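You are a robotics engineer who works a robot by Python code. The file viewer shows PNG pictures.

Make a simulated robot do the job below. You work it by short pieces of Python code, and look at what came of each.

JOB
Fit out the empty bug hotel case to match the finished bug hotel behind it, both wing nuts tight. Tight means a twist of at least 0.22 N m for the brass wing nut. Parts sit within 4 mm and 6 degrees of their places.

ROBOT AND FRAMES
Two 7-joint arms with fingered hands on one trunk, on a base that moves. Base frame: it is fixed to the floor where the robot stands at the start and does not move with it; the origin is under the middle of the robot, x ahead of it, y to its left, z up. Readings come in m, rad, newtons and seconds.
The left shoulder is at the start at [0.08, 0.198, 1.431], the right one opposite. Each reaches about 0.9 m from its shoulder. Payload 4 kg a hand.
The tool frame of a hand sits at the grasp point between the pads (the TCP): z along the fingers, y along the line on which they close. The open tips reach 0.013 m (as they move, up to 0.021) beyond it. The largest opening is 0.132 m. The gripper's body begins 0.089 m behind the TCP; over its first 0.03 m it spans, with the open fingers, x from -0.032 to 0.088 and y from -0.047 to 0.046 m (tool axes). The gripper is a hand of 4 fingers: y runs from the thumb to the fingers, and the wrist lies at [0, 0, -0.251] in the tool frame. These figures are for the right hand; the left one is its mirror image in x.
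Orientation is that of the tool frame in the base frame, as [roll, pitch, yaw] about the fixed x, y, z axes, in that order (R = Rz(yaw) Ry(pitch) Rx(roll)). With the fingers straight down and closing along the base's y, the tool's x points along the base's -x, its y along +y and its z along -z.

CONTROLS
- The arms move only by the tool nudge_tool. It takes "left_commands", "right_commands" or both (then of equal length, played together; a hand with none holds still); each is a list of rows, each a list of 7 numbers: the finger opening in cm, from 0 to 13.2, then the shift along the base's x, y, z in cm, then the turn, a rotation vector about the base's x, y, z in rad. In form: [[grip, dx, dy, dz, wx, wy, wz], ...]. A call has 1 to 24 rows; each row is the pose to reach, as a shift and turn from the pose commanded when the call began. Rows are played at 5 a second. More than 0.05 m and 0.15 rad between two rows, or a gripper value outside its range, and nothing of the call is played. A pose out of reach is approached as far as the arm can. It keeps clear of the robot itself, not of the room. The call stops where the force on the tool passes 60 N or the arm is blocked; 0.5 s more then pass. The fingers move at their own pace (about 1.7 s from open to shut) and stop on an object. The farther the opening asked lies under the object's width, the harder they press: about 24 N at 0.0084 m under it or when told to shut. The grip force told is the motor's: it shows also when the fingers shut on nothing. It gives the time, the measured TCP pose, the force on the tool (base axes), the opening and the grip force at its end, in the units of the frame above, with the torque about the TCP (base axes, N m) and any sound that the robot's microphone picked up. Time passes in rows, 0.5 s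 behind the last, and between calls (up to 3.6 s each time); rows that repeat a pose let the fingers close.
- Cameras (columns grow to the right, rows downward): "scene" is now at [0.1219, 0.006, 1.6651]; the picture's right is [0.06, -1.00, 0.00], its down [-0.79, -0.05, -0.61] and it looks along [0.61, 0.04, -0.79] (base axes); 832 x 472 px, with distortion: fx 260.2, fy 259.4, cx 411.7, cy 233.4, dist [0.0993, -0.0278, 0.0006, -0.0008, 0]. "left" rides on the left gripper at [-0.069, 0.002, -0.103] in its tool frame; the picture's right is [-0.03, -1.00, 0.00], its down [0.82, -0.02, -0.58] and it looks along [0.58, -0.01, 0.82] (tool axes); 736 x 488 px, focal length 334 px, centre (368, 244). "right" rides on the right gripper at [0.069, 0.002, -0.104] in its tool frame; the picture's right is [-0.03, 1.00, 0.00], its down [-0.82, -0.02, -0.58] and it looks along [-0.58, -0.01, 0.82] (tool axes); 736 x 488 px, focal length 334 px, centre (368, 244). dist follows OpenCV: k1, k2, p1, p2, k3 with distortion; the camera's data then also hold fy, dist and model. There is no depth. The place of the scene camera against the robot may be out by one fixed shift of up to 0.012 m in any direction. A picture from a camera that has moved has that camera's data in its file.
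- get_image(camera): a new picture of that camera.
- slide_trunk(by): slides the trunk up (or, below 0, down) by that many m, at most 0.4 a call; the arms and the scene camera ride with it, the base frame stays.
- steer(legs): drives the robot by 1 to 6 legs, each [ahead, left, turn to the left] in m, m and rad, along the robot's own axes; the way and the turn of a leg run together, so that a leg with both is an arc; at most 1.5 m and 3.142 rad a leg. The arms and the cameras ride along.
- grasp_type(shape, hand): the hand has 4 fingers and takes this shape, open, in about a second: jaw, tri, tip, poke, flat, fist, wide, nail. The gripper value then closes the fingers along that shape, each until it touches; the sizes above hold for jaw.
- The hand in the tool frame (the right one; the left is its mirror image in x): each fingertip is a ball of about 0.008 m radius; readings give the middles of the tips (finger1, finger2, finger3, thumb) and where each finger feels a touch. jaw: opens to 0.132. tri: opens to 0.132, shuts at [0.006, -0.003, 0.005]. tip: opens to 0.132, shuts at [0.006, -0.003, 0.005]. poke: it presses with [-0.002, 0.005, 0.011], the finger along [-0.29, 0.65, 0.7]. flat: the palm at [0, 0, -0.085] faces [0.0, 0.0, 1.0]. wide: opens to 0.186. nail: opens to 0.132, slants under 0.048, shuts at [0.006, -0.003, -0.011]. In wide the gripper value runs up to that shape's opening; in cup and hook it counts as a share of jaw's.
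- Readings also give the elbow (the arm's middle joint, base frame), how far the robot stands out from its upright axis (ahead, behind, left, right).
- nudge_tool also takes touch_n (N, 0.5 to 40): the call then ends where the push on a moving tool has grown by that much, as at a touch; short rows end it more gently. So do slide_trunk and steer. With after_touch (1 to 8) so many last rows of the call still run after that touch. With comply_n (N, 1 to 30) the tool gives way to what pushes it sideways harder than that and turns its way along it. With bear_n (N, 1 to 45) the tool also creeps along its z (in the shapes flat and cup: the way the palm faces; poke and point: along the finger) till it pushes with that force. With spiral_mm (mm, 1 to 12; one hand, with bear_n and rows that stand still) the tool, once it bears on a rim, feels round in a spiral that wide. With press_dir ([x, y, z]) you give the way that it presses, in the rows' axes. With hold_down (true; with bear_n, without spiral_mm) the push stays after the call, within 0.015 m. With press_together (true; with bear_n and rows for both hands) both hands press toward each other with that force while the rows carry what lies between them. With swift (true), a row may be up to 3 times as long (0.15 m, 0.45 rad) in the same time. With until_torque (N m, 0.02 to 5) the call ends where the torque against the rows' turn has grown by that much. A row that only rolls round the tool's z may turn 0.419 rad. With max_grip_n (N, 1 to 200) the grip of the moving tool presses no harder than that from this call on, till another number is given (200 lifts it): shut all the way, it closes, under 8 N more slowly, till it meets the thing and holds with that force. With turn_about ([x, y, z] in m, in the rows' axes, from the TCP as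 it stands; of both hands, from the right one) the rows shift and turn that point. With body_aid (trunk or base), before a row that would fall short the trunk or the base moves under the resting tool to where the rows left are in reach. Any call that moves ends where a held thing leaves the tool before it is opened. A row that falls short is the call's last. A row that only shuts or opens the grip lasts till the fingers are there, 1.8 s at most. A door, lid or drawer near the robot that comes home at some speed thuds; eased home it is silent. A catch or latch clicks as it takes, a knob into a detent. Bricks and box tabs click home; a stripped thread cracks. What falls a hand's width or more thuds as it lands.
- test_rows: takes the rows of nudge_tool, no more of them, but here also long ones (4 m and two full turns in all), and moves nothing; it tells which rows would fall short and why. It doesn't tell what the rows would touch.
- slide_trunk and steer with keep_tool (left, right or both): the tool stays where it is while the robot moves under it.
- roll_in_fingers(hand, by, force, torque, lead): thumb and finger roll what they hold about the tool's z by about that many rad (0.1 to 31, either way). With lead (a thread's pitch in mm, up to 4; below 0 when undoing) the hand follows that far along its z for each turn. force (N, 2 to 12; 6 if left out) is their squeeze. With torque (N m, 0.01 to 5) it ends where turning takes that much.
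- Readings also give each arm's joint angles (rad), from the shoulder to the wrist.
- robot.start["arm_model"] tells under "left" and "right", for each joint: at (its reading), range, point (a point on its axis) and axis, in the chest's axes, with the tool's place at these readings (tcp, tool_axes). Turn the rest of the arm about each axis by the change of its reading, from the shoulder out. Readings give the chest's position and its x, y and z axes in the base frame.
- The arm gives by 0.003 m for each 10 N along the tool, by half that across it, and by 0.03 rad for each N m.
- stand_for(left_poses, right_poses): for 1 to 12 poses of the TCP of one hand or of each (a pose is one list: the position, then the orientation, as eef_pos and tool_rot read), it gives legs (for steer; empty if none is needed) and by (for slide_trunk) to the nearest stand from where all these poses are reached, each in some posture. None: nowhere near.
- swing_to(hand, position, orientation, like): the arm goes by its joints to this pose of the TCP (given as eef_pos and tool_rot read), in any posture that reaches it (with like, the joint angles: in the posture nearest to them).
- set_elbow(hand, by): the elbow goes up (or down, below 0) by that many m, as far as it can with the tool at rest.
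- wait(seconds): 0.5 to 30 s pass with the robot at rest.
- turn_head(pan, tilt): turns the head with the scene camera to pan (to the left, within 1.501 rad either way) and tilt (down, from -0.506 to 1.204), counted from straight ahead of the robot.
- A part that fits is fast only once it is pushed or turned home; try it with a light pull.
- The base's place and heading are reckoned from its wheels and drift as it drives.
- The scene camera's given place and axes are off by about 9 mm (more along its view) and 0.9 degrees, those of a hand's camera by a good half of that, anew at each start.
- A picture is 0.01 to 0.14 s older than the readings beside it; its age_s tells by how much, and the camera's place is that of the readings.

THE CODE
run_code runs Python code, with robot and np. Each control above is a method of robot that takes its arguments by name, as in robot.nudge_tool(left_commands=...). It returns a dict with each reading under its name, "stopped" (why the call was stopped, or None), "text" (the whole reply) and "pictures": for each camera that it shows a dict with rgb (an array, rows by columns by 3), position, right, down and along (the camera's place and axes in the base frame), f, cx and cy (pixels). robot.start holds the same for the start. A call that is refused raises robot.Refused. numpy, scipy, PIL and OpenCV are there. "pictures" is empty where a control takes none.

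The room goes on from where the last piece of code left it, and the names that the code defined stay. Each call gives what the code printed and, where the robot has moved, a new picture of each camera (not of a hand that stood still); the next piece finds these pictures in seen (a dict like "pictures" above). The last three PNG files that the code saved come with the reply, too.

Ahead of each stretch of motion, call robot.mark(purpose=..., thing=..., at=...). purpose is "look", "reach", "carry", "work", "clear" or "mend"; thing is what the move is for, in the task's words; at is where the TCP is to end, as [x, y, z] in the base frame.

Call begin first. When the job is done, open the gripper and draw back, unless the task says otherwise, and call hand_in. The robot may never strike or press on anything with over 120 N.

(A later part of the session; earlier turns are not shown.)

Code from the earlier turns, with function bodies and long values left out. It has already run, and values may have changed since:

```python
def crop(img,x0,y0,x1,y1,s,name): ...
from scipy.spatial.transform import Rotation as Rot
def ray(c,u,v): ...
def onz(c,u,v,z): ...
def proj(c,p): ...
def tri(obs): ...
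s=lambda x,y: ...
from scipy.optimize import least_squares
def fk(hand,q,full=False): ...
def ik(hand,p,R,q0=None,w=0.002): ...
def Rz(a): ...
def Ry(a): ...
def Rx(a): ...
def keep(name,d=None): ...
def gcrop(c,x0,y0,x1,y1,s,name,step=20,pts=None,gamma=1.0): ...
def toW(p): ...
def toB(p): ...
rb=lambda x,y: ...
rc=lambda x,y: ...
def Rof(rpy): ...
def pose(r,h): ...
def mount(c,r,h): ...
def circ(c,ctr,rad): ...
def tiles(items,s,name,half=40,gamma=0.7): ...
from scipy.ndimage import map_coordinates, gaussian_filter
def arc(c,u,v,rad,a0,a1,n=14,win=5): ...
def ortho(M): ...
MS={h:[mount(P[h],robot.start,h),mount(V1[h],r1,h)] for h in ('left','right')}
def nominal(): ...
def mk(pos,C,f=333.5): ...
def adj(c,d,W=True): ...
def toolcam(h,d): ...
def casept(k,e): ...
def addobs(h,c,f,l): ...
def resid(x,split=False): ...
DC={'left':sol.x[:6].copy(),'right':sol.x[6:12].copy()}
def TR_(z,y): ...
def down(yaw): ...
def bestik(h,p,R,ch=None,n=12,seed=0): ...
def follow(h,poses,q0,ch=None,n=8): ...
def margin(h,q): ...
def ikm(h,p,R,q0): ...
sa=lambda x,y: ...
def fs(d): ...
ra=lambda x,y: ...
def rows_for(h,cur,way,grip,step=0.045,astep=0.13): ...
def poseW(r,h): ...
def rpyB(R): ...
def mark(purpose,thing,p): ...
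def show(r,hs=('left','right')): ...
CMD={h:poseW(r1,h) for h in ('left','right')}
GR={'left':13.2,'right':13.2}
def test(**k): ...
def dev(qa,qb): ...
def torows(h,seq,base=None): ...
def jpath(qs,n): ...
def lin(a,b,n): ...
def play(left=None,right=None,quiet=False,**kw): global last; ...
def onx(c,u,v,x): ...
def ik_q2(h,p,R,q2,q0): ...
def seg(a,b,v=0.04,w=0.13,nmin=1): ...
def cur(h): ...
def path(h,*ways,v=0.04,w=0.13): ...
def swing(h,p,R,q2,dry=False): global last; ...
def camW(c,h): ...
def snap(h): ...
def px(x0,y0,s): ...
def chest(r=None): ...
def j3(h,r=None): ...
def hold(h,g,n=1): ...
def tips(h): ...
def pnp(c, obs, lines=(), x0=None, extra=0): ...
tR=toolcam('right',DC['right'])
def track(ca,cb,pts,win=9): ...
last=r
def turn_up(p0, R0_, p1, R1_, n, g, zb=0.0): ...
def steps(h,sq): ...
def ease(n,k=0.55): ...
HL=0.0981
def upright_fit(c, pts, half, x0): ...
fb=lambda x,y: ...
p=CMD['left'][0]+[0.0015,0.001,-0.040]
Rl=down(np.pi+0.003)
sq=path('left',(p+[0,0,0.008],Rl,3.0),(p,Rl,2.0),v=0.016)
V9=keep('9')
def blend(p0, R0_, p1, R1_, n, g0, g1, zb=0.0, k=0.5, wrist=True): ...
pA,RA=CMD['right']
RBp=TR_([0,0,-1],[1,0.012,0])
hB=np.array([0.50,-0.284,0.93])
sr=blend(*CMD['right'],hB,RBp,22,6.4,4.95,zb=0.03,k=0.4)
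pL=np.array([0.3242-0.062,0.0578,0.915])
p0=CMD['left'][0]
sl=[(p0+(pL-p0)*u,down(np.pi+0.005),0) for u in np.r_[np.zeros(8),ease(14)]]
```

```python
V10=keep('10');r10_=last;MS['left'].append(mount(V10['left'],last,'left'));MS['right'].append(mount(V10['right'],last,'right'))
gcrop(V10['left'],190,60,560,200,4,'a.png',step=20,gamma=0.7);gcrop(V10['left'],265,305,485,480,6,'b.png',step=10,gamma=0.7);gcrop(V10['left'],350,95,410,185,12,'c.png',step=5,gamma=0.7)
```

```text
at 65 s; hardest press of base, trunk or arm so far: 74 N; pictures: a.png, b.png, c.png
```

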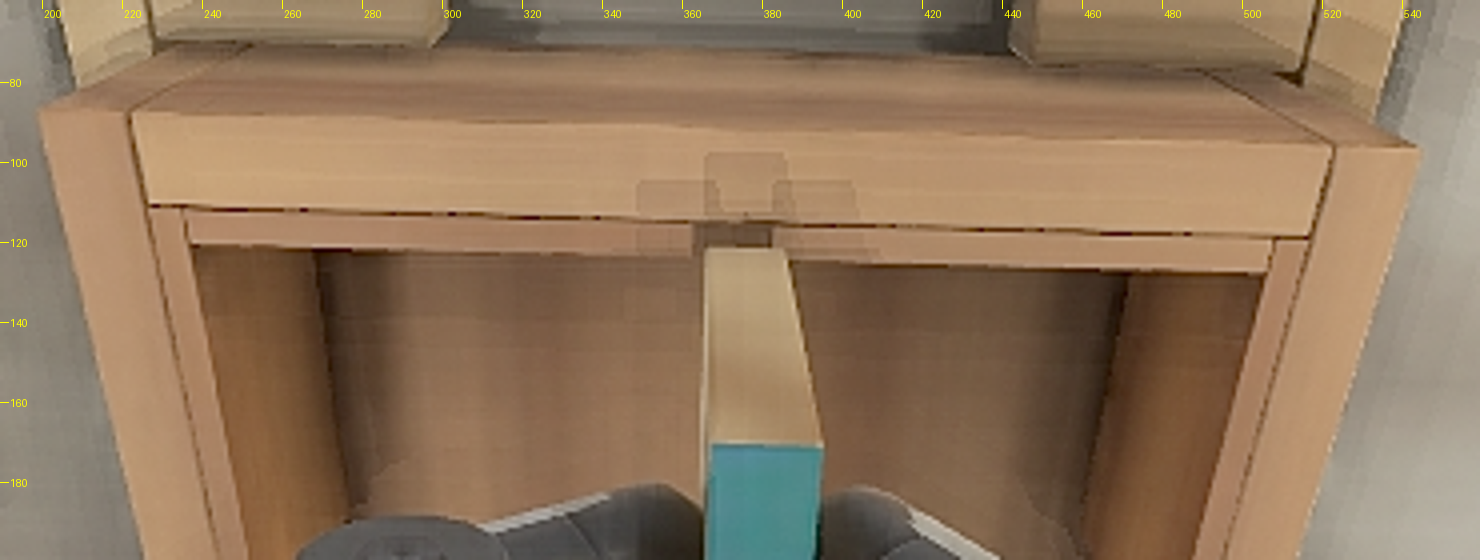

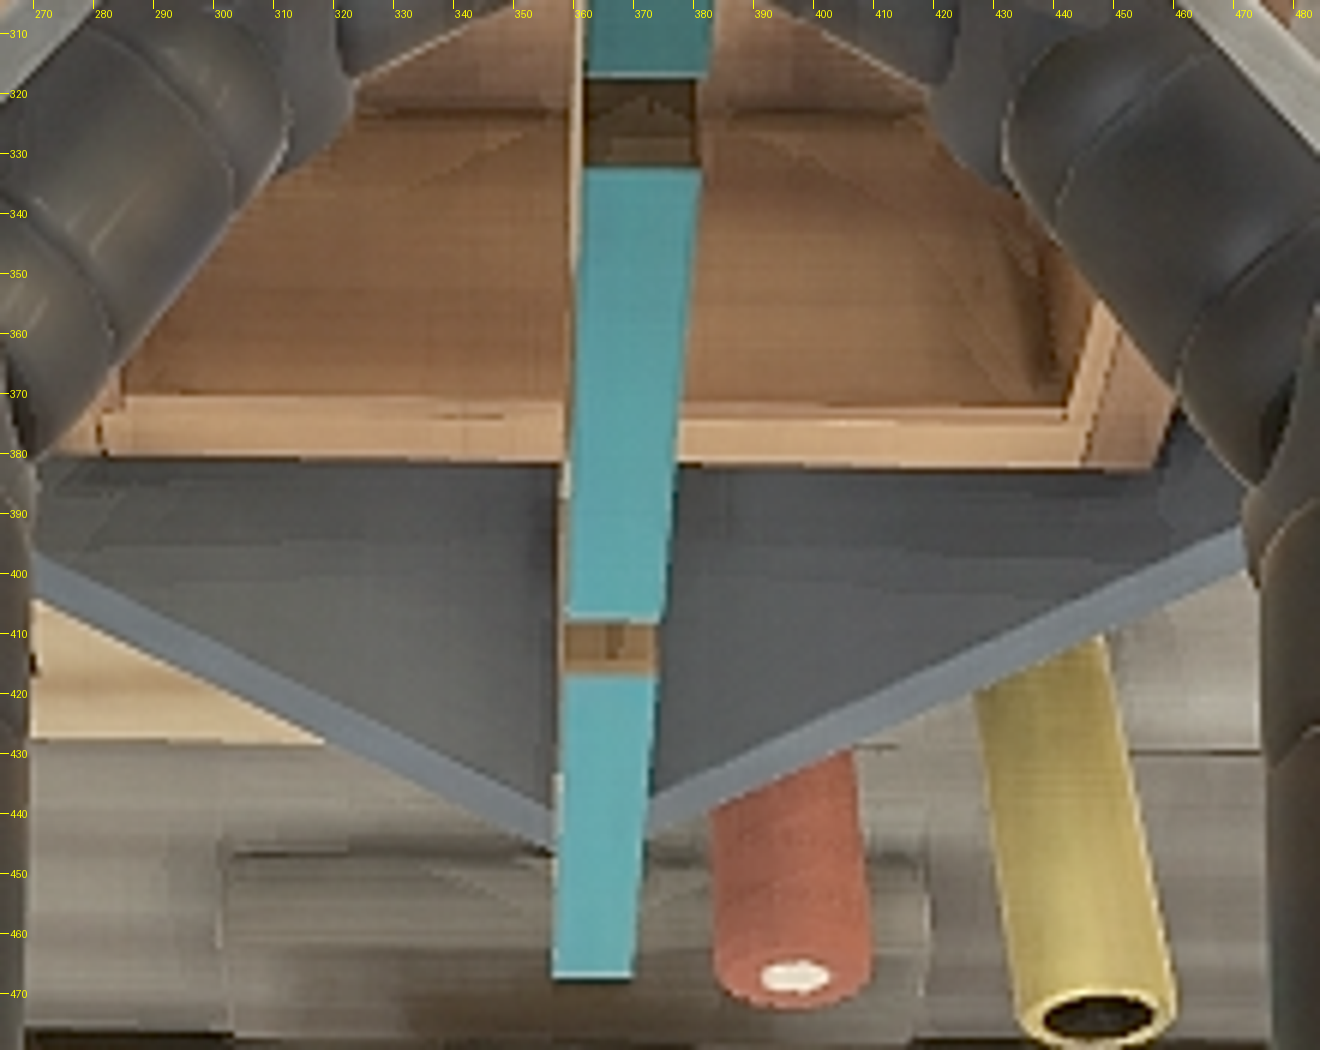

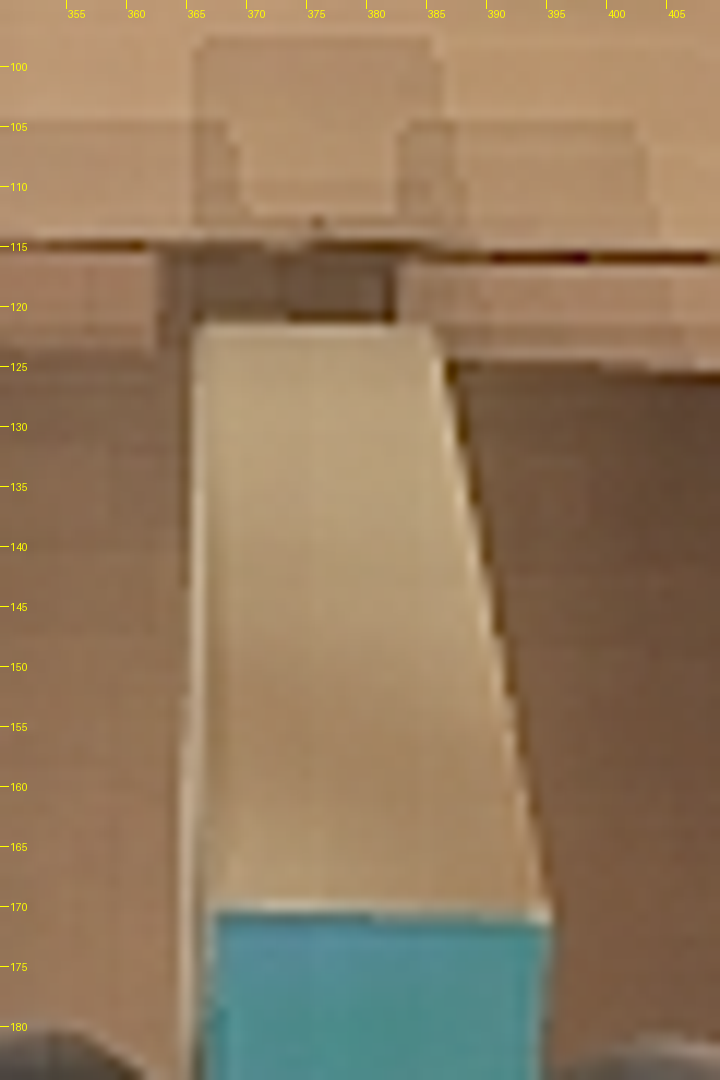

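```python
fa=px(190,60,4);fb=px(265,305,6);fc=px(350,95,12);c=camW(V10['left'],'left')
A_,B_=0.095,0.062
cp=[((-A_-.014,-B_-.014,0),*fa(38,110)),((-A_-.014,B_+.014,0),*fa(1421,148)),((-A_-.014,-B_-.004,0),*fa(130,112)),((-A_-.014,B_+.004,0),*fa(1335,145)),((-A_-.004,-B_-.004,0),*fa(148,206)),((-A_-.004,B_+.004,0),*fa(1311,238)),
((-A_,-B_,0),*fa(190,244)),((-A_,B_,0),*fa(1267,274)),((-A_-.004,-.0045,0),*fc(157,247)),((-A_,-.0045,0),*fc(157,353)),((-A_-.004,.0045,0),*fc(398,255)),
((A_,-B_,0),*fb(124,395)),((A_,B_,0),*fb(1067,407)),((A_+.014,-B_-.004,0),*fb(100,456)),((A_+.014,B_+.004,0),*fb(1082,467)),((A_+.014,B_+.014,0),*fb(1152,468))]
tc,Rc,e,res=pnp(c,cp,x0=np.r_[.324,.058,.858,0,0,0]);print('case',tc,Rot.from_matrix(Rc).as_rotvec(degrees=True),res.round(1))
pts=[((-HL,-.004,0),*fc(213,910)),((-HL,.004,0),*fc(553,921)),((-HL,-.004,-.05),*fc(195,322)),((-HL,.004,-.05),*fc(437,325)),((-.0375,-.004,0),*fb(583,76)),((-.0375,.004,0),*fb(710,78)),((-.0285,-.004,0),*fb(583,167)),((-.0285,.004,0),*fb(701,170)),
((.0285,-.004,0),*fb(568,620)),((.0285,.004,0),*fb(661,622)),((.0375,-.004,0),*fb(565,676)),((.0375,.004,0),*fb(656,678)),((HL,-.004,0),*fb(553,978)),((HL,.004,0),*fb(632,979))]
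t,R,e,res=pnp(c,pts,x0=np.r_[.324,.058,.92,0,0,0]);print('plate',t,Rot.from_matrix(R).as_rotvec(degrees=True),res.round(1))
for x in (-HL,HL): print('bottom corner in case frame',Rc.T@(R@[x,0,-.05]+t-tc)*1000)
print(Rot.from_matrix(Rc.T@R).as_rotvec(degrees=True))
```

```text
case [0.3266 0.0565 0.858 ] [-0.1698 -0.1033  0.1115] [-0.5 -0.4  0.7 -0.  -0.2 -0.2 -0.2  0.1  0.2  0.4 -0.6  0.2  0.4  0.2 -0.6 -0.1  0.4 -0.   0.2  0.1  0.1 -0.2 -0.2 -0.1 -0.1 -0.1  0.8  0.1 -0.4  0.2  0.2
  0.2]
plate [0.3237 0.0572 0.9258] [-0.5786  0.1359 -0.2709] [ 0.1 -0.2 -0.2 -0.3  0.3 -0.  -0.2  0.4  0.4  0.2 -0.2  0.1 -0.1  0.4 -0.   0.1 -0.3  0.1  0.1 -0.2 -0.1 -0.   0.2 -0.2  0.1 -0.  -0.2 -0.2]
bottom corner in case frame [-101.0743    0.8414   18.2373]
bottom corner in case frame [95.1197 -0.4685 17.4197]
[-0.4089  0.2401 -0.3817]
at 65 s; hardest press of base, trunk or arm so far: 74 N; pictures: none, as the robot has not moved
```

```python
def moved(h,t,R,td,Rd):
    D=Rd@R.T;return td+D@(CMD[h][0]-t),D@CMD[h][1]
p,Rl=moved('left',t,R,tc+Rc@[0,0,0.05+0.003],Rc);print(p,CMD['left'][0])
r=play(left=[((p+CMD['left'][0])/2*[0,0,1]+p*[1,1,0],Rl,0),(p,Rl,0),(p,Rl,0)])
gcrop(r['pictures']['left'],350,95,410,185,12,'c.png',step=5,gamma=0.7);gcrop(r['pictures']['left'],265,305,485,480,6,'b.png',step=10,gamma=0.7)
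```

```text
[0.265  0.0569 0.8999] [0.2622 0.0578 0.915 ]
  left off mm [-0.4 -0.2  0.5] mrad [ 5.5  1.3 -0.7]
t 65.6 stopped: None chest [-0.0832  0.001   1.4173]
  left [0.2646 0.0567 0.9004] z [ 0.003  0.013 -1.   ] y [ 0.011 -1.    -0.013] w 0.0107 gf 19.7 F [-0.2  0.6 -1.3] T [-0.    0.03 -0.04] q [-0.49 -0.56  0.89  1.44  2.34  2.22  1.29]
  > left_touch: [[-0.0181, 0.0029, 0.0022], [0.0179, 0.0038, 0.0025], [0.0173, -0.004, 0.003], [-0.0183, -0.0045, 0.0028]]
  > left joints allow a turn about the tool's z of: [4.538, -1.745]
  > hardest press of base, trunk or arm so far: 74 N
  > stops so far: 2
Traceback (most recent call last):
  File "code64", line 6, in <module>
    gcrop(r['pictures']['left'],350,95,410,185,12,'c.png',step=5,gamma=0.7);gcrop(r['pictures']['left'],265,305,485,480,6,'b.png',step=10,gamma=0.7)
          ~~~~~~~~~~~~~^^^^^^^^
KeyError: 'left'
at 66 s; hardest press of base, trunk or arm so far: 74 N; pictures: scene, left
```

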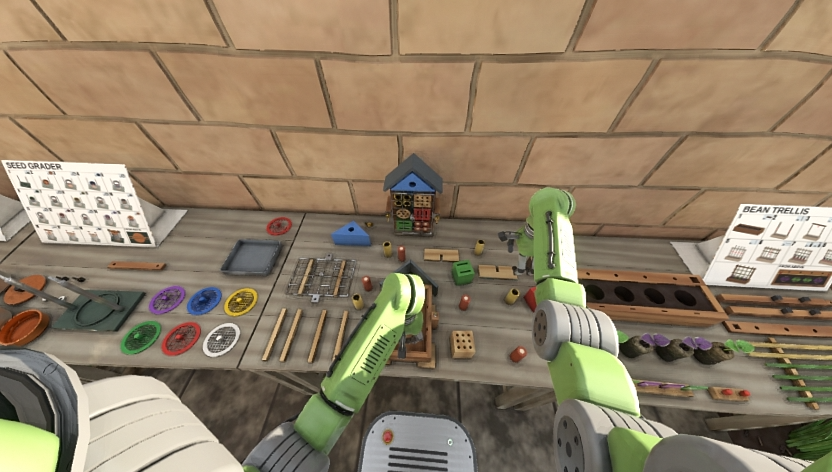

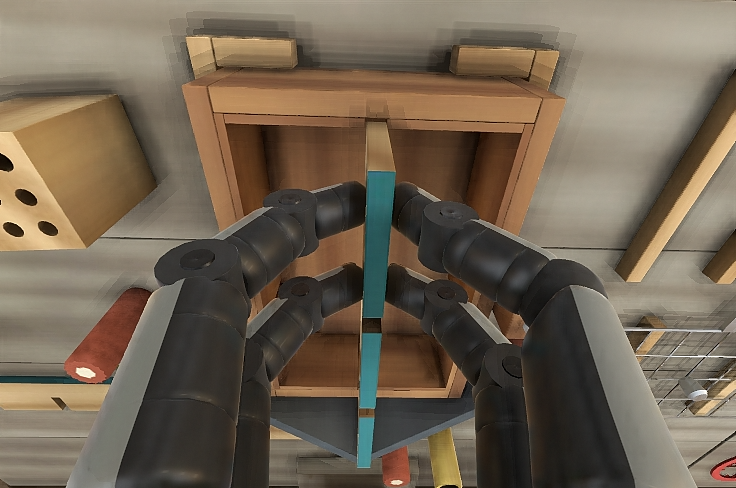

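```python
gcrop(seen['left'],350,95,410,145,14,'c.png',step=5,gamma=0.7);gcrop(seen['left'],265,365,485,480,6,'b.png',step=10,gamma=0.7)
```

```text
at 66 s; hardest press of base, trunk or arm so far: 74 N; pictures: c.png, b.png
```

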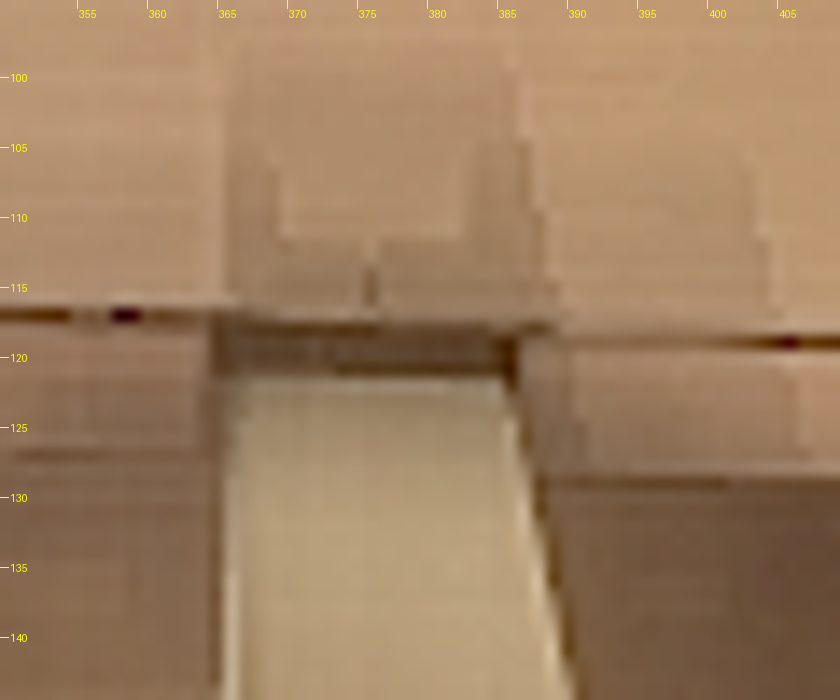

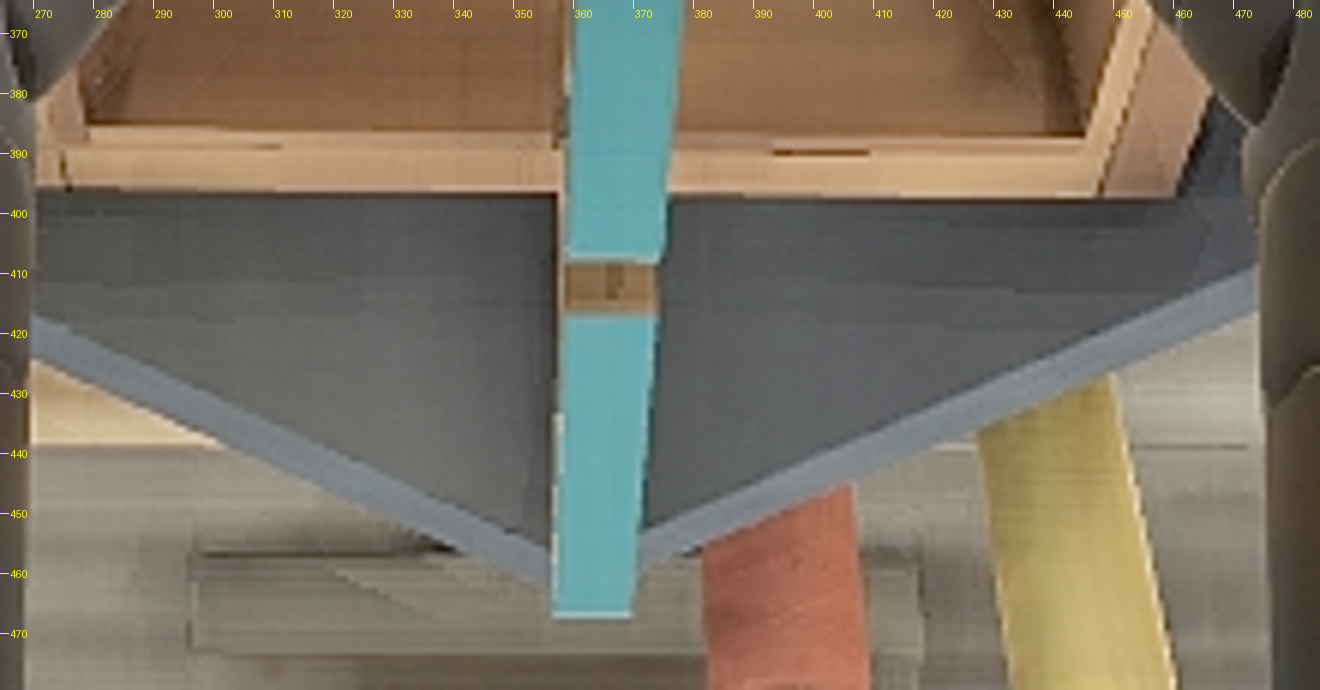

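```python
p,Rl=CMD['left'];z0=p[2]
r=play(left=path('left',(p-[0,0,0.055],Rl),v=0.005),touch_n=5);print('went',z0-CMD['left'][0][2]);tips('left')
```

```text
left off mm [-0.6  1.5  3.4] mrad [ 5.5  1.3 -2.7]
t 68.8 stopped: stopped in row 12 (left hand): the force on the tool changed by as much as was asked; the commanded pose now lies on the row's line, as far along as the tool got chest [-0.0834  0.0011  1.4173]
  left [0.2645 0.0584 0.8483] z [ 0.003  0.013 -1.   ] y [ 0.009 -1.    -0.013] w 0.0107 gf 20.5 F [0.4 0.5 1.9] T [ 0.01  0.04 -0.03] q [-0.49 -0.49  0.74  1.4   2.46  2.02  1.4 ]
  > left_touch: [[-0.0181, 0.0028, 0.0032], [0.0177, 0.0036, 0.0031], [0.0182, -0.0039, 0.0037], [-0.0178, -0.0053, 0.002]]
  > left joints allow a turn about the tool's z of: [4.538, -1.571]
  > hardest press of base, trunk or arm so far: 74 N
  > stops so far: 2
  > stopped in row 12 (left hand): the force on the tool changed by as much as was asked; the commanded pose now lies on the row's line, as far along as the tool got
went 0.05162691414771425
left [[-0.0175, 0.0072, 0.004], [0.0184, 0.0082, 0.0025], [0.0177, -0.0091, 0.0024], [-0.018, -0.0088, 0.0026]] ['left_touch: [[-0.0181, 0.0028, 0.0032], [0.0177, 0.0036, 0.0031], [0.0182, -0.0039, 0.0037], [-0.0178, -0.0053, 0.002]]']
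at 69 s; hardest press of base, trunk or arm so far: 74 N; pictures: scene, left
```

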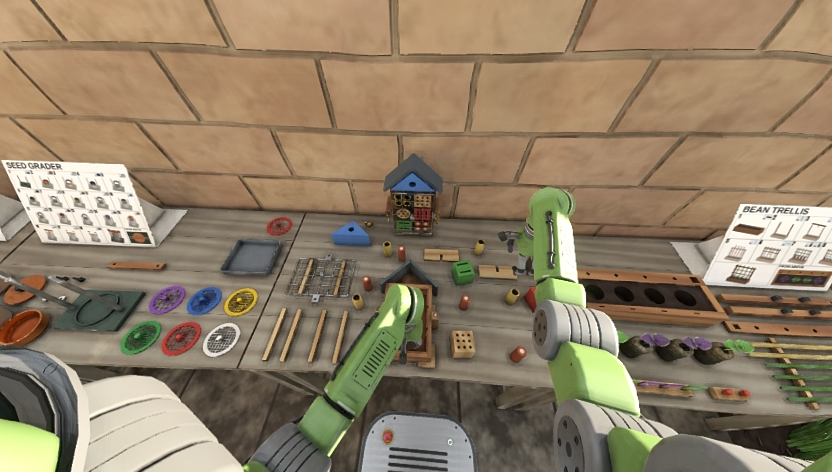

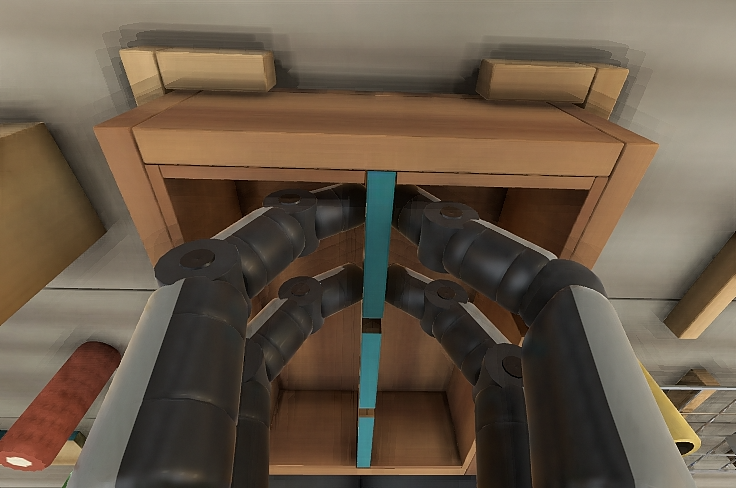

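```python
p,Rl=CMD['left'];GR['left']=2.6
mark('clear','long divider',[0.33,0.11,1.03])
sl=[(p,Rl,2.6),(p+[0,0,0.012],Rl,2.6),(p+[0,0,0.04],Rl,3.0)];sl+=lin(sl[-1],([0.34,0.11,1.04],down(np.pi),3.6),5)
r=play(left=sl)
mark('reach','first shelf',[0.53,-0.284,0.797])
r=robot.steer(legs=[[0.06,0,0]],keep_tool='right');last=r
r=robot.slide_trunk(by=-0.07);last=r;show(r)
for h in CMD: CMD[h]=poseW(last,h)
```

```text
left off mm [-0.8 -1.1 -0.4] mrad [-3.6  1.   5. ]
t 71.7 stopped: None chest [-0.0822  0.001   1.4205]
  left [0.3392 0.1089 1.0396] z [-0.001 -0.004 -1.   ] y [ 0.005 -1.     0.004] w 0.0372 gf 0.0 F [-0.   0.5  0.8] T [-0.03  0.04 -0.02] q [-0.25 -0.57  1.45  1.11  2.05  2.64  0.73]
  > left joints allow a turn about the tool's z of: [3.84, -2.443]
  > hardest press of base, trunk or arm so far: 74 N
  > stops so far: 2
t 75.1 stopped: None chest [-0.0249  0.0002  1.3516]
  left [0.3974 0.1088 0.9701] z [ 0.    -0.004 -1.   ] y [ 0.003 -1.     0.004] w 0.0372 gf 0.1 F [-0.1 -0.6 -0.1] T [-0.   -0.05 -0.02] q [-0.25 -0.57  1.44  1.12  2.04  2.65  0.73]
  right [ 0.4984 -0.2815  0.8631] z [ 0.006  0.002 -1.   ] y [1.    0.013 0.006] w 0.0503 gf 0.1 F [1.2 0.3 0.2] T [ 0.01 -0.02 -0.02] q [ 0.19 -0.01  0.83  0.94  0.76 -2.17  0.56]
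  > hardest press of base, trunk or arm so far: 74 N
  > stops so far: 2
at 75 s; hardest press of base, trunk or arm so far: 74 N; pictures: scene, right, left
```

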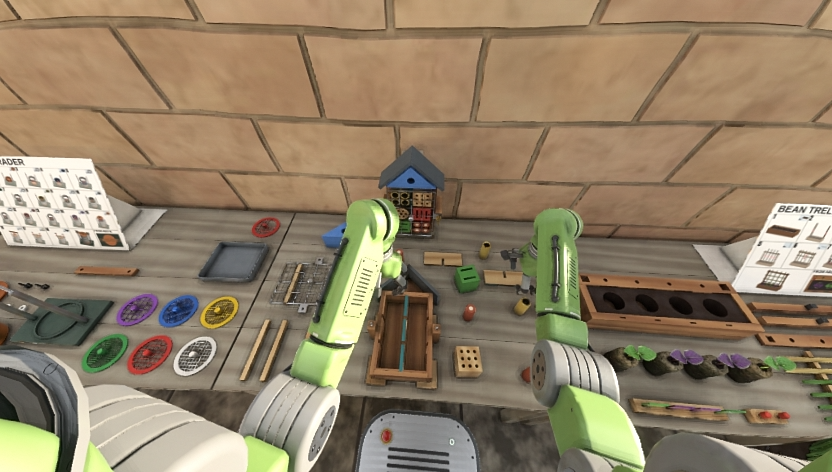

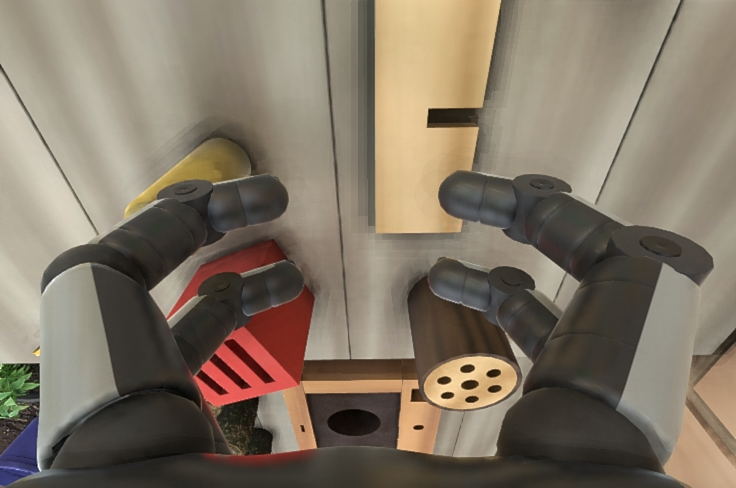

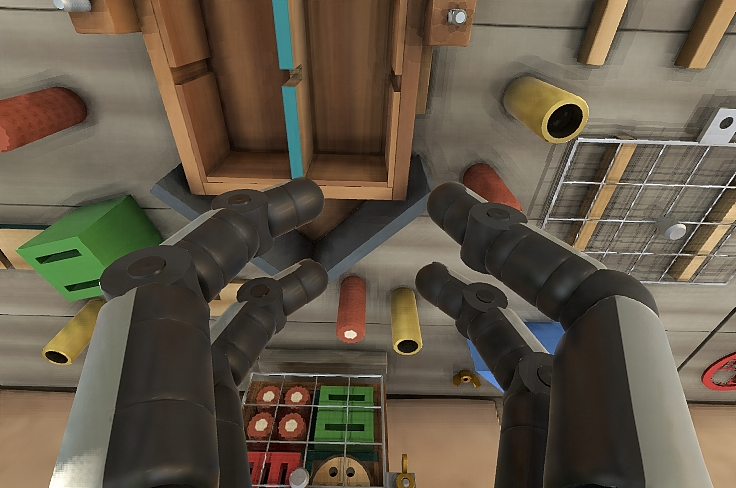

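```python
V11=keep('11');r11_=last
for h in MS: MS[h].append(mount(V11[h],last,h))
def edge_pts(c,a,b,n=12,win=4,t0=0.1,t1=0.9,pol=0):
    g=gaussian_filter(c['rgb'].astype(float),(0.6,0.6,0));a=np.array(a,float);b=np.array(b,float);d=(b-a)/np.linalg.norm(b-a);nrm=np.array([-d[1],d[0]]);out=[]
    for u in np.linspace(t0,t1,n):
        p=a+(b-a)*u;t=np.arange(-win-.5,win+.5,0.1);xs=p[0]+t*nrm[0];ys=p[1]+t*nrm[1]
        pr=np.stack([map_coordinates(g[...,k],[ys,xs],order=1,mode='nearest') for k in range(3)],1)
        df=pr[10:]-pr[:-10];sc=np.linalg.norm(df,axis=1) if pol==0 else pol*df.sum(1)
        i=np.argmax(sc);lo=max(0,i-6);w=np.clip(sc[lo:i+7]-0.7*sc[i],0,None);k=(w@np.arange(lo,lo+len(w)))/max(w.sum(),1e-9)+5
        out.append(p+(t[0]+0.1*k)*nrm)
    return np.array(out)
def lineW(c,a,b,z,**k):
    P_=np.array([onz(c,*p,z) for p in edge_pts(c,a,b,**k)])[:,:2]
    for _ in range(2):
        m=P_.mean(0);d=np.linalg.svd(P_-m)[2][0];e=np.abs((P_-m)@[-d[1],d[0]]);P_=P_[e<max(2.5*np.median(e),0.0003)]
    m=P_.mean(0);d=np.linalg.svd(P_-m)[2][0];d=d*np.sign(d@(P_[-1]-P_[0]));return m,d
def meet(l1,l2):
    s_=np.linalg.solve(np.array([l1[1],-l2[1]]).T,l2[0]-l1[0]);return l1[0]+s_[0]*l1[1]
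ZT=0.8000
c=camW(V11['right'],'right');zp=ZT+.008
l1=lineW(c,(375.5,232),(375.5,0),zp);l2=lineW(c,(484,100),(501,0),zp);l2b=lineW(c,(461,232),(478,130),zp,t0=0.62);le=lineW(c,(376,233),(461,232),zp)
e1=meet(l1,le);print(l1,l2,le,e1)
Ld=np.r_[(l1[1]+l2[1])/np.linalg.norm(l1[1]+l2[1]),0];Wd=np.array([Ld[1],-Ld[0],0]);w=(l2[0]-l1[0])@Wd[:2];print('width',w,'yaw',np.degrees(np.arctan2(Wd[1],Wd[0])))
sl=(onz(c,428,108.5,zp)+onz(c,427,127.5,zp))/2;hl=(sl[:2]-e1)@Ld[:2];C=np.r_[e1,0]+Wd*w/2+Ld*hl;print('half',hl,'centre',C)
print('tcp by cam',c['position']-np.array([c['right'],c['down'],c['along']]).T@np.array([tR['right'],tR['down'],tR['along']])@tR['position'],CMD['right'][0])
```

```text
(array([ 0.5043, -0.2558]), array([0.0012, 1.    ])) (array([ 0.5544, -0.2271]), array([0.0017, 1.    ])) (array([ 0.5282, -0.3193]), array([ 1.    , -0.0093])) [ 0.5043 -0.319 ]
width 0.05002813260711224 yaw -0.08165989738006703
half 0.06453955300111577 centre [ 0.5294 -0.2545  0.    ]
tcp by cam [ 0.4992 -0.281   0.8621] [ 0.4984 -0.2815  0.8631]
at 75 s; hardest press of base, trunk or arm so far: 74 N; pictures: none, as the robot has not moved
```

```python
def sync(h,craw):
    c=camW(craw,h);t_=toolcam(h,DC[h]);R=np.array([c['right'],c['down'],c['along']]).T@np.array([t_['right'],t_['down'],t_['along']])
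    p=c['position']-R@t_['position'];pr,Rr=poseW(last,h)
    R=Rot.from_rotvec(Rot.from_matrix(R@Rr.T).as_rotvec()/2).as_matrix()@Rr
    CMD[h]=(np.r_[p[:2],(p[2]+pr[2])/2],R)
sync('right',V11['right'])
G=C-0.032*Ld;Rg=TR_([0,0,-1],Wd);mark('reach','first shelf',G+[0,0,0.797])
r=play(right=path('right',(G+[0,0,0.835],Rg,4.95),(G+[0,0,0.812],Rg,4.95),v=0.014),quiet=True)
r=play(right=path('right',(G+[0,0,0.790],Rg),v=0.004),touch_n=3);tips('right')
```

```text
right off mm [-1.1 -0.7  8.5] mrad [-2.   1.6 -2.4]
t 78.1 stopped: stopped in row 5 (right hand): the force on the tool changed by as much as was asked; the commanded pose now lies on the row's line, as far along as the tool got chest [-0.0249  0.0016  1.3506]
  right [ 0.5283 -0.2873  0.7985] z [-0.002 -0.002 -1.   ] y [ 1.    -0.004 -0.002] w 0.0495 gf 0.0 F [ 0.4 -0.2  0.5] T [0.02 0.02 0.01] q [ 0.18  0.21  0.57  0.77  0.6  -1.88  0.42]
  > right_touch: [-, -, -, [0.0206, -0.0289, -0.0015]]
  > right joints allow a turn about the tool's z of: [2.618, -3.491]
  > hardest press of base, trunk or arm so far: 74 N
  > stops so far: 2
  > stopped in row 5 (right hand): the force on the tool changed by as much as was asked; the commanded pose now lies on the row's line, as far along as the tool got
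right [[0.0176, 0.0332, -0.0102], [-0.0182, 0.0333, -0.0102], [-0.0181, -0.0335, -0.0102], [0.0184, -0.0326, -0.0083]] ['right_touch: [-, -, -, [0.0206, -0.0289, -0.0015]]']
at 78 s; hardest press of base, trunk or arm so far: 74 N; pictures: scene, right
```

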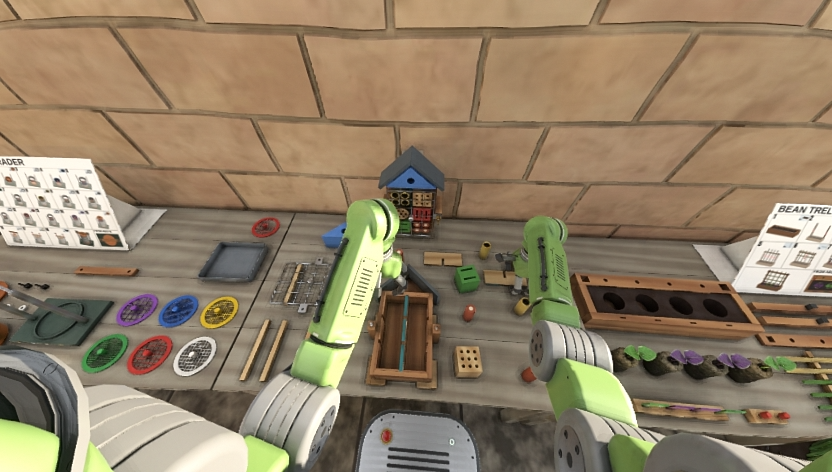

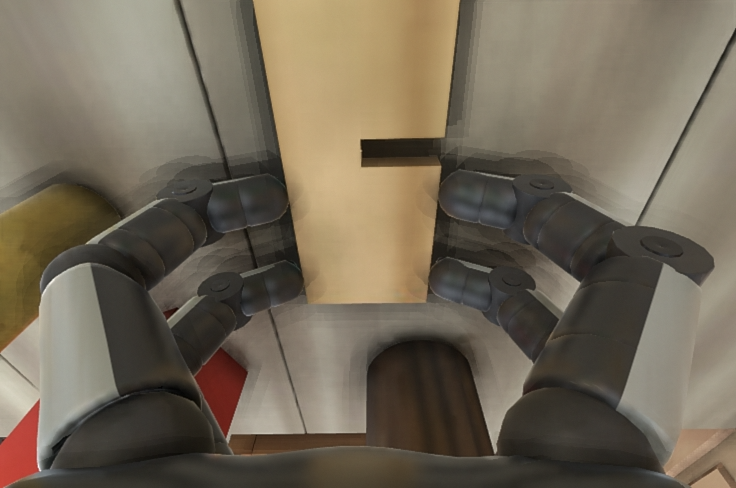

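```python
p=CMD['right'][0].copy();CMD['right']=(p,Rg)
r=play(right=[(p-[0,0,0.002],Rg,4.95),(p-[0,0,0.0038],Rg,4.95),(p-[0,0,0.0038],Rg,4.95)]+[(p-[0,0,0.0045],Rg,0)]*4,max_grip_n=6);tips('right')
mark('carry','first shelf',[0.42,0.048,0.99])
p=CMD['right'][0]
r=play(right=[(p+[0,0,z],Rg,0) for z in (0.006,0.014,0.022,0.03)]);tips('right')
```

```text
right off mm [ 2.2 -0.1  3.9] mrad [-5.  -2.6 -4.4]
t 79.8 stopped: None chest [-0.0254  0.0012  1.3507]
  right [ 0.5304 -0.2874  0.7979] z [ 0.003 -0.005 -1.   ] y [ 1.    -0.006  0.003] w 0.0446 gf 6.1 F [-0.4 -0.8  7.1] T [0.01 0.01 0.  ] q [ 0.18  0.22  0.56  0.77  0.59 -1.87  0.41]
  > left_mean force: [0.16, 0.13, -0.04]
  > right_mean force: [-0.07, -0.94, 6.21]
  > right_touch: [[0.0188, 0.0251, -0.0093], [-0.0175, 0.0245, -0.0077], [-0.0181, -0.0258, -0.0094], [0.0185, -0.0258, -0.0066]]
  > right joints allow a turn about the tool's z of: [2.618, -3.316]
  > hardest press of base, trunk or arm so far: 74 N
  > stops so far: 2
right [[0.0178, 0.0308, -0.0111], [-0.0179, 0.0315, -0.0109], [-0.0181, -0.0308, -0.0122], [0.018, -0.031, -0.0111]] ['right_touch: [[0.0188, 0.0251, -0.0093], [-0.0175, 0.0245, -0.0077], [-0.0181, -0.0258, -0.0094], [0.0185, -0.0258, -0.0066]]']
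  right off mm [0.9 1.2 0.2] mrad [-5.  -2.6 -2.4]
t 80.9 stopped: None chest [-0.025   0.0009  1.3508]
  right [ 0.5291 -0.2861  0.8242] z [ 0.003 -0.005 -1.   ] y [ 1.    -0.004  0.003] w 0.0429 gf 6.2 F [-0.4  0.8 -0.6] T [0.04 0.02 0.04] q [ 0.18  0.17  0.65  0.8   0.64 -1.97  0.47]
  > right_touch: [[0.0169, 0.0249, -0.0029], [-0.0202, 0.0259, -0.0026], [-0.0177, -0.0245, -0.009], [0.0173, -0.0236, -0.0083]]
  > right joints allow a turn about the tool's z of: [2.618, -3.491]
  > hardest press of base, trunk or arm so far: 74 N
  > stops so far: 2
right [[0.0174, 0.03, -0.0116], [-0.0177, 0.03, -0.0104], [-0.0192, -0.0309, -0.0107], [0.0177, -0.0303, -0.0107]] ['right_touch: [[0.0169, 0.0249, -0.0029], [-0.0202, 0.0259, -0.0026], [-0.0177, -0.0245, -0.009], [0.0173, -0.0236, -0.0083]]']
at 81 s; hardest press of base, trunk or arm so far: 74 N; pictures: scene, right
```

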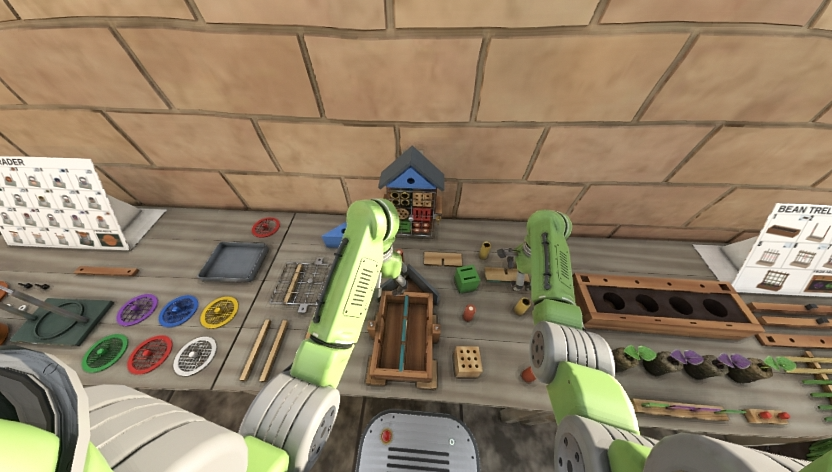

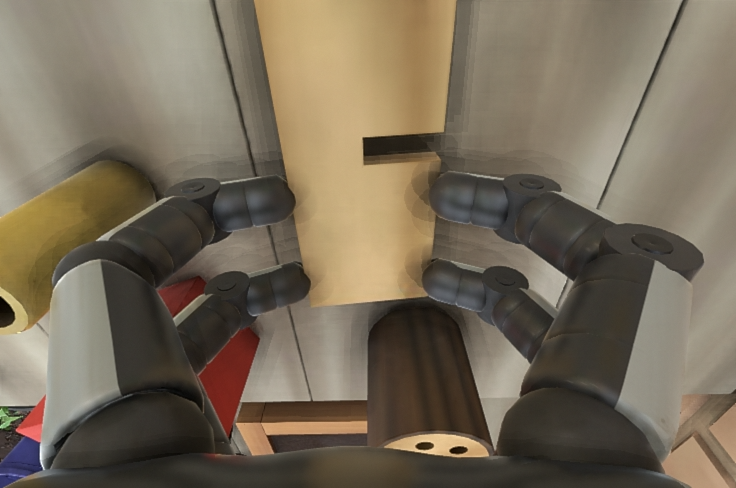

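```python
def fit_model(c,segs,t,R,iters=((5,1),(3,1),(2,1)),free=(0,1,2,3,4,5),n=8,dbg=None,prior=None):
    # segs: list of (p0,p1) in the part frame; edge search along normals, robust fit
    x=np.zeros(6);free=list(free)
    for win,_ in iters:
        Rx_=Rot.from_rotvec(x[3:]).as_matrix()@R;L=[]
        for p0,p1 in segs:
            a,b=proj(c,[Rx_@np.array(p0,float)+t+x[:3],Rx_@np.array(p1,float)+t+x[:3]])
            if np.linalg.norm(a-b)<3: continue
            for u,v in edge_pts(c,a,b,n=n,win=win):
                if 1<u<734 and 1<v<486: L.append((p0,p1,u,v))
        P0=np.array([l[0] for l in L],float);P1=np.array([l[1] for l in L],float);UV=np.array([l[2:] for l in L])
        def f(y):
            z=np.zeros(6);z[free]=y;R_=Rot.from_rotvec(z[3:]).as_matrix()@R
            a=proj(c,P0@R_.T+t+z[:3]);b=proj(c,P1@R_.T+t+z[:3]);d=(b-a)/np.linalg.norm(b-a,axis=1)[:,None]
            o=d[:,0]*(UV[:,1]-a[:,1])-d[:,1]*(UV[:,0]-a[:,0])
            return o if prior is None else np.r_[o,0.4*z/np.array(prior)]
        s_=least_squares(f,x[free],loss='cauchy',f_scale=0.5,x_scale=0.01);x[free]=s_.x
    e=f(s_.x)[:len(L)];R_=Rot.from_rotvec(x[3:]).as_matrix()@R
    if dbg is not None: dbg+= [tuple(u) for u,k in zip(UV,e) if abs(k)<1]
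    print('  fit: %d/%d inliers, rms %.2f, shift mm'%((np.abs(e)<1).sum(),len(e),e[np.abs(e)<1].std()),(x[:3]*1000).round(1),'deg',np.degrees(x[3:]).round(2))
    return t+x[:3],R_
def withimg(c,raw): o=dict(c);o['rgb']=raw['rgb'];return o
HS=0.0648;T=-0.004
c12=seen['right'];ct=withimg(tR,c12)
# flat frame: y toward the slotted edge here
segs=[((-HS,-.025,T),(-HS,.025,T)),((0.012,-.025,T),(0.035,-.025,T)),((-0.005,-.025,T),(0.012,-.025,T)),((0.006,.025,T),(0.035,.025,T)),((.0045,0.001,T),(.0045,.024,T)),((-.0045,0.001,T),(-.0045,.024,T)),((-.0045,0,T),(.0045,0,T)),((-0.040,-.025,T),(-0.024,-.025,T)),((-0.040,.025,T),(-0.026,.025,T))]
dbg=[];t,R=fit_model(ct,segs,np.array([0.032,0.0002,-0.0037]),Rot.from_rotvec([5.5,0,-0.5],degrees=True).as_matrix(),dbg=dbg);print(t,Rot.from_matrix(R).as_rotvec(degrees=True))
gcrop(c12,240,0,480,320,3,'a.png',pts=dbg)
tp_t,tp_R=t,R
Rdes=TR_([0,1,0],[0,0,-1]);RA=Rdes@tp_R.T;Pc=np.array([0.455,0.045,0.985]);pA=Pc-RA@tp_t;print(pA,RA)
p=CMD['right'][0];up=[(p+[-0.002*i,0,z],Rg,0) for i,z in enumerate((0.012,0.035,0.06,0.08,0.095))]
sr=blend(up[-1][0],Rg,pA,RA,24,0,0,zb=0.02)
pB=Pc+[0.033,0,0.056];p0=CMD['left'][0]
sl=[(p0+(pB-p0)*[u,u*u,min(1,2*u)],down(np.pi),3.6) for u in ease(24)]
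print(np.array([s_[0] for s_ in sr[::3]]));test(left=sl[1::2],right=sr[1::2])
```

```text
fit: 71/72 inliers, rms 0.30, shift mm [0.8 0.4 0.1] deg [-0.27 -0.57  0.2 ]
[ 0.0328  0.0006 -0.0036] [ 5.2339 -0.563  -0.2708]
[0.4222 0.049  0.9854] [[ 0.9999 -0.0052  0.0096]
 [-0.01   -0.0912  0.9958]
 [-0.0043 -0.9958 -0.0912]]
[[ 0.5182 -0.2776  0.9217]
 [ 0.5108 -0.2427  0.9315]
 [ 0.4994 -0.1903  0.9458]
 [ 0.4837 -0.122   0.9626]
 [ 0.4656 -0.0532  0.976 ]
 [ 0.4485 -0.0015  0.9826]
 [ 0.4353  0.0285  0.9847]
 [ 0.4266  0.0432  0.9852]]
every row is in reach
left fingertips at the last pose, as now bent (base frame): [[0.84, 0.218, 1.036], [0.874, 0.228, 1.036], [0.859, 0.278, 1.036], [0.825, 0.268, 1.036]]
right fingertips at the last pose, as now bent (base frame): [[0.805, 0.225, 0.957], [0.771, 0.215, 0.957], [0.77, 0.22, 1.017], [0.804, 0.231, 1.016]]
--
at 81 s; hardest press of base, trunk or arm so far: 74 N; pictures: scene, a.png
```

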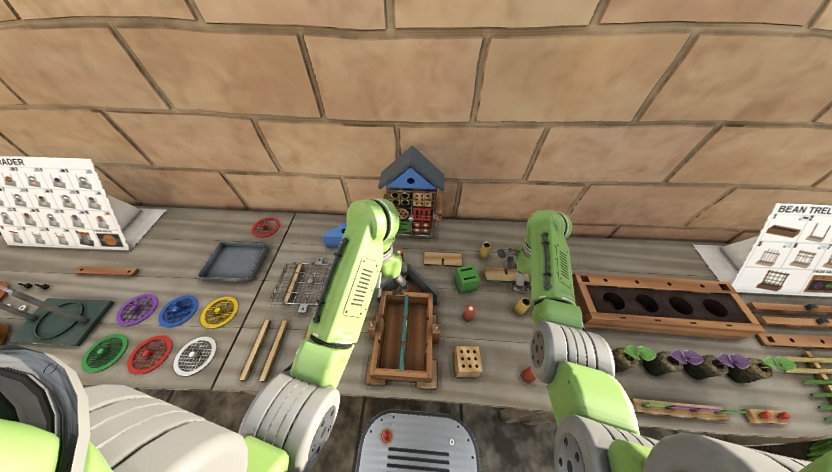

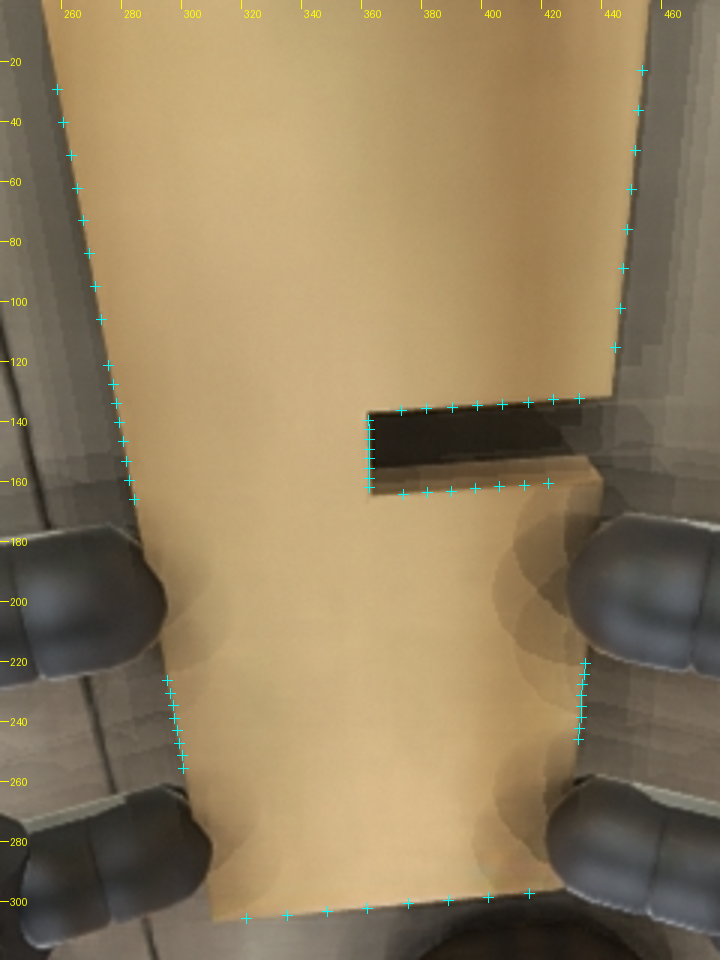

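```python
mark('carry','first shelf',pA)
r=play(right=up,quiet=True)
sr=blend(CMD['right'][0],Rg,pA,RA,22,0,0,zb=0.02,k=0.45)
pB=Pc+[0.034,0.06,0.058];p0=CMD['left'][0]
sl=[(p0+(pB-p0)*[u,u,min(1,2*u)],down(np.pi),3.6) for u in ease(22)];print(steps('right',sr))
r=play(left=sl,right=sr);tips('right');print(j3('right'),j3('left'))
if not r['stopped']:
    mark('reach','first shelf',Pc+[0.034,0,0.017])
    r=play(left=path('left',(Pc+[0.034,0.02,0.056],down(np.pi)),(Pc+[0.034,0.0,0.052],down(np.pi)),v=0.02))
```

```text
(np.float64(2.65), np.float64(0.143))
  left off mm [ 1.8  0.5 -0.4] mrad [-2.6 -0.   4. ]
  right off mm [ 1.2 -1.6  1.4] mrad [2.2 4.7 0. ]
t 87.1 stopped: None chest [-0.024   0.0016  1.3484]
  left [0.4908 0.1055 1.0426] z [ 0.    -0.003 -1.   ] y [ 0.004 -1.     0.003] w 0.0372 gf 0.0 F [ 0.2 -0.4 -0.4] T [-0.04  0.01 -0.03] q [-0.21 -0.09  1.5   0.63  1.93  2.78  0.57]
  right [0.4234 0.0474 0.9868] z [ 0.009  0.996 -0.089] y [-0.01  -0.089 -0.996] w 0.0426 gf 6.3 F [-0.1 -0.4 -0.3] T [ 0.02 -0.01  0.01] q [ 0.01 -0.45  1.34  0.43  2.09 -1.89  1.93]
  > right_touch: [[0.0178, 0.0262, -0.0031], [-0.0194, 0.0264, -0.0032], [-0.0182, -0.0231, -0.0097], [0.0175, -0.0235, -0.0091]]
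  > left joints allow a turn about the tool's z of: [3.665, -2.443]
  > right joints allow a turn about the tool's z of: [1.222, -5.236]
  > hardest press of base, trunk or arm so far: 74 N
  > stops so far: 2
right [[0.0174, 0.03, -0.0116], [-0.0181, 0.0293, -0.0092], [-0.0176, -0.0296, -0.0108], [0.0177, -0.0303, -0.0107]] ['right_touch: [[0.0178, 0.0262, -0.0031], [-0.0194, 0.0264, -0.0032], [-0.0182, -0.0231, -0.0097], [0.0175, -0.0235, -0.0091]]']
[ 0.0057 -0.197  -0.1512] [ 0.0634  0.2005 -0.1669]
  left off mm [ 1.9 -0.8 -1.4] mrad [-0.6 -0.   4. ]
t 88.5 stopped: None chest [-0.0261  0.0009  1.3534]
  left [0.4909 0.0442 1.0356] z [ 0.    -0.001 -1.   ] y [ 0.004 -1.     0.001] w 0.0372 gf 0.0 F [ 0.8  0.1 -0.6] T [ 0.03 -0.01  0.01] q [-0.34 -0.01  1.41  0.61  2.01  2.68  0.78]
  > right_touch: [[0.0183, 0.0262, -0.0032], [-0.0197, 0.0256, -0.0034], [-0.0177, -0.0238, -0.011], [0.0179, -0.0244, -0.0098]]
  > left joints allow a turn about the tool's z of: [4.014, -2.269]
  > hardest press of base, trunk or arm so far: 74 N
  > stops so far: 2
at 89 s; hardest press of base, trunk or arm so far: 74 N; pictures: scene, right, left
```

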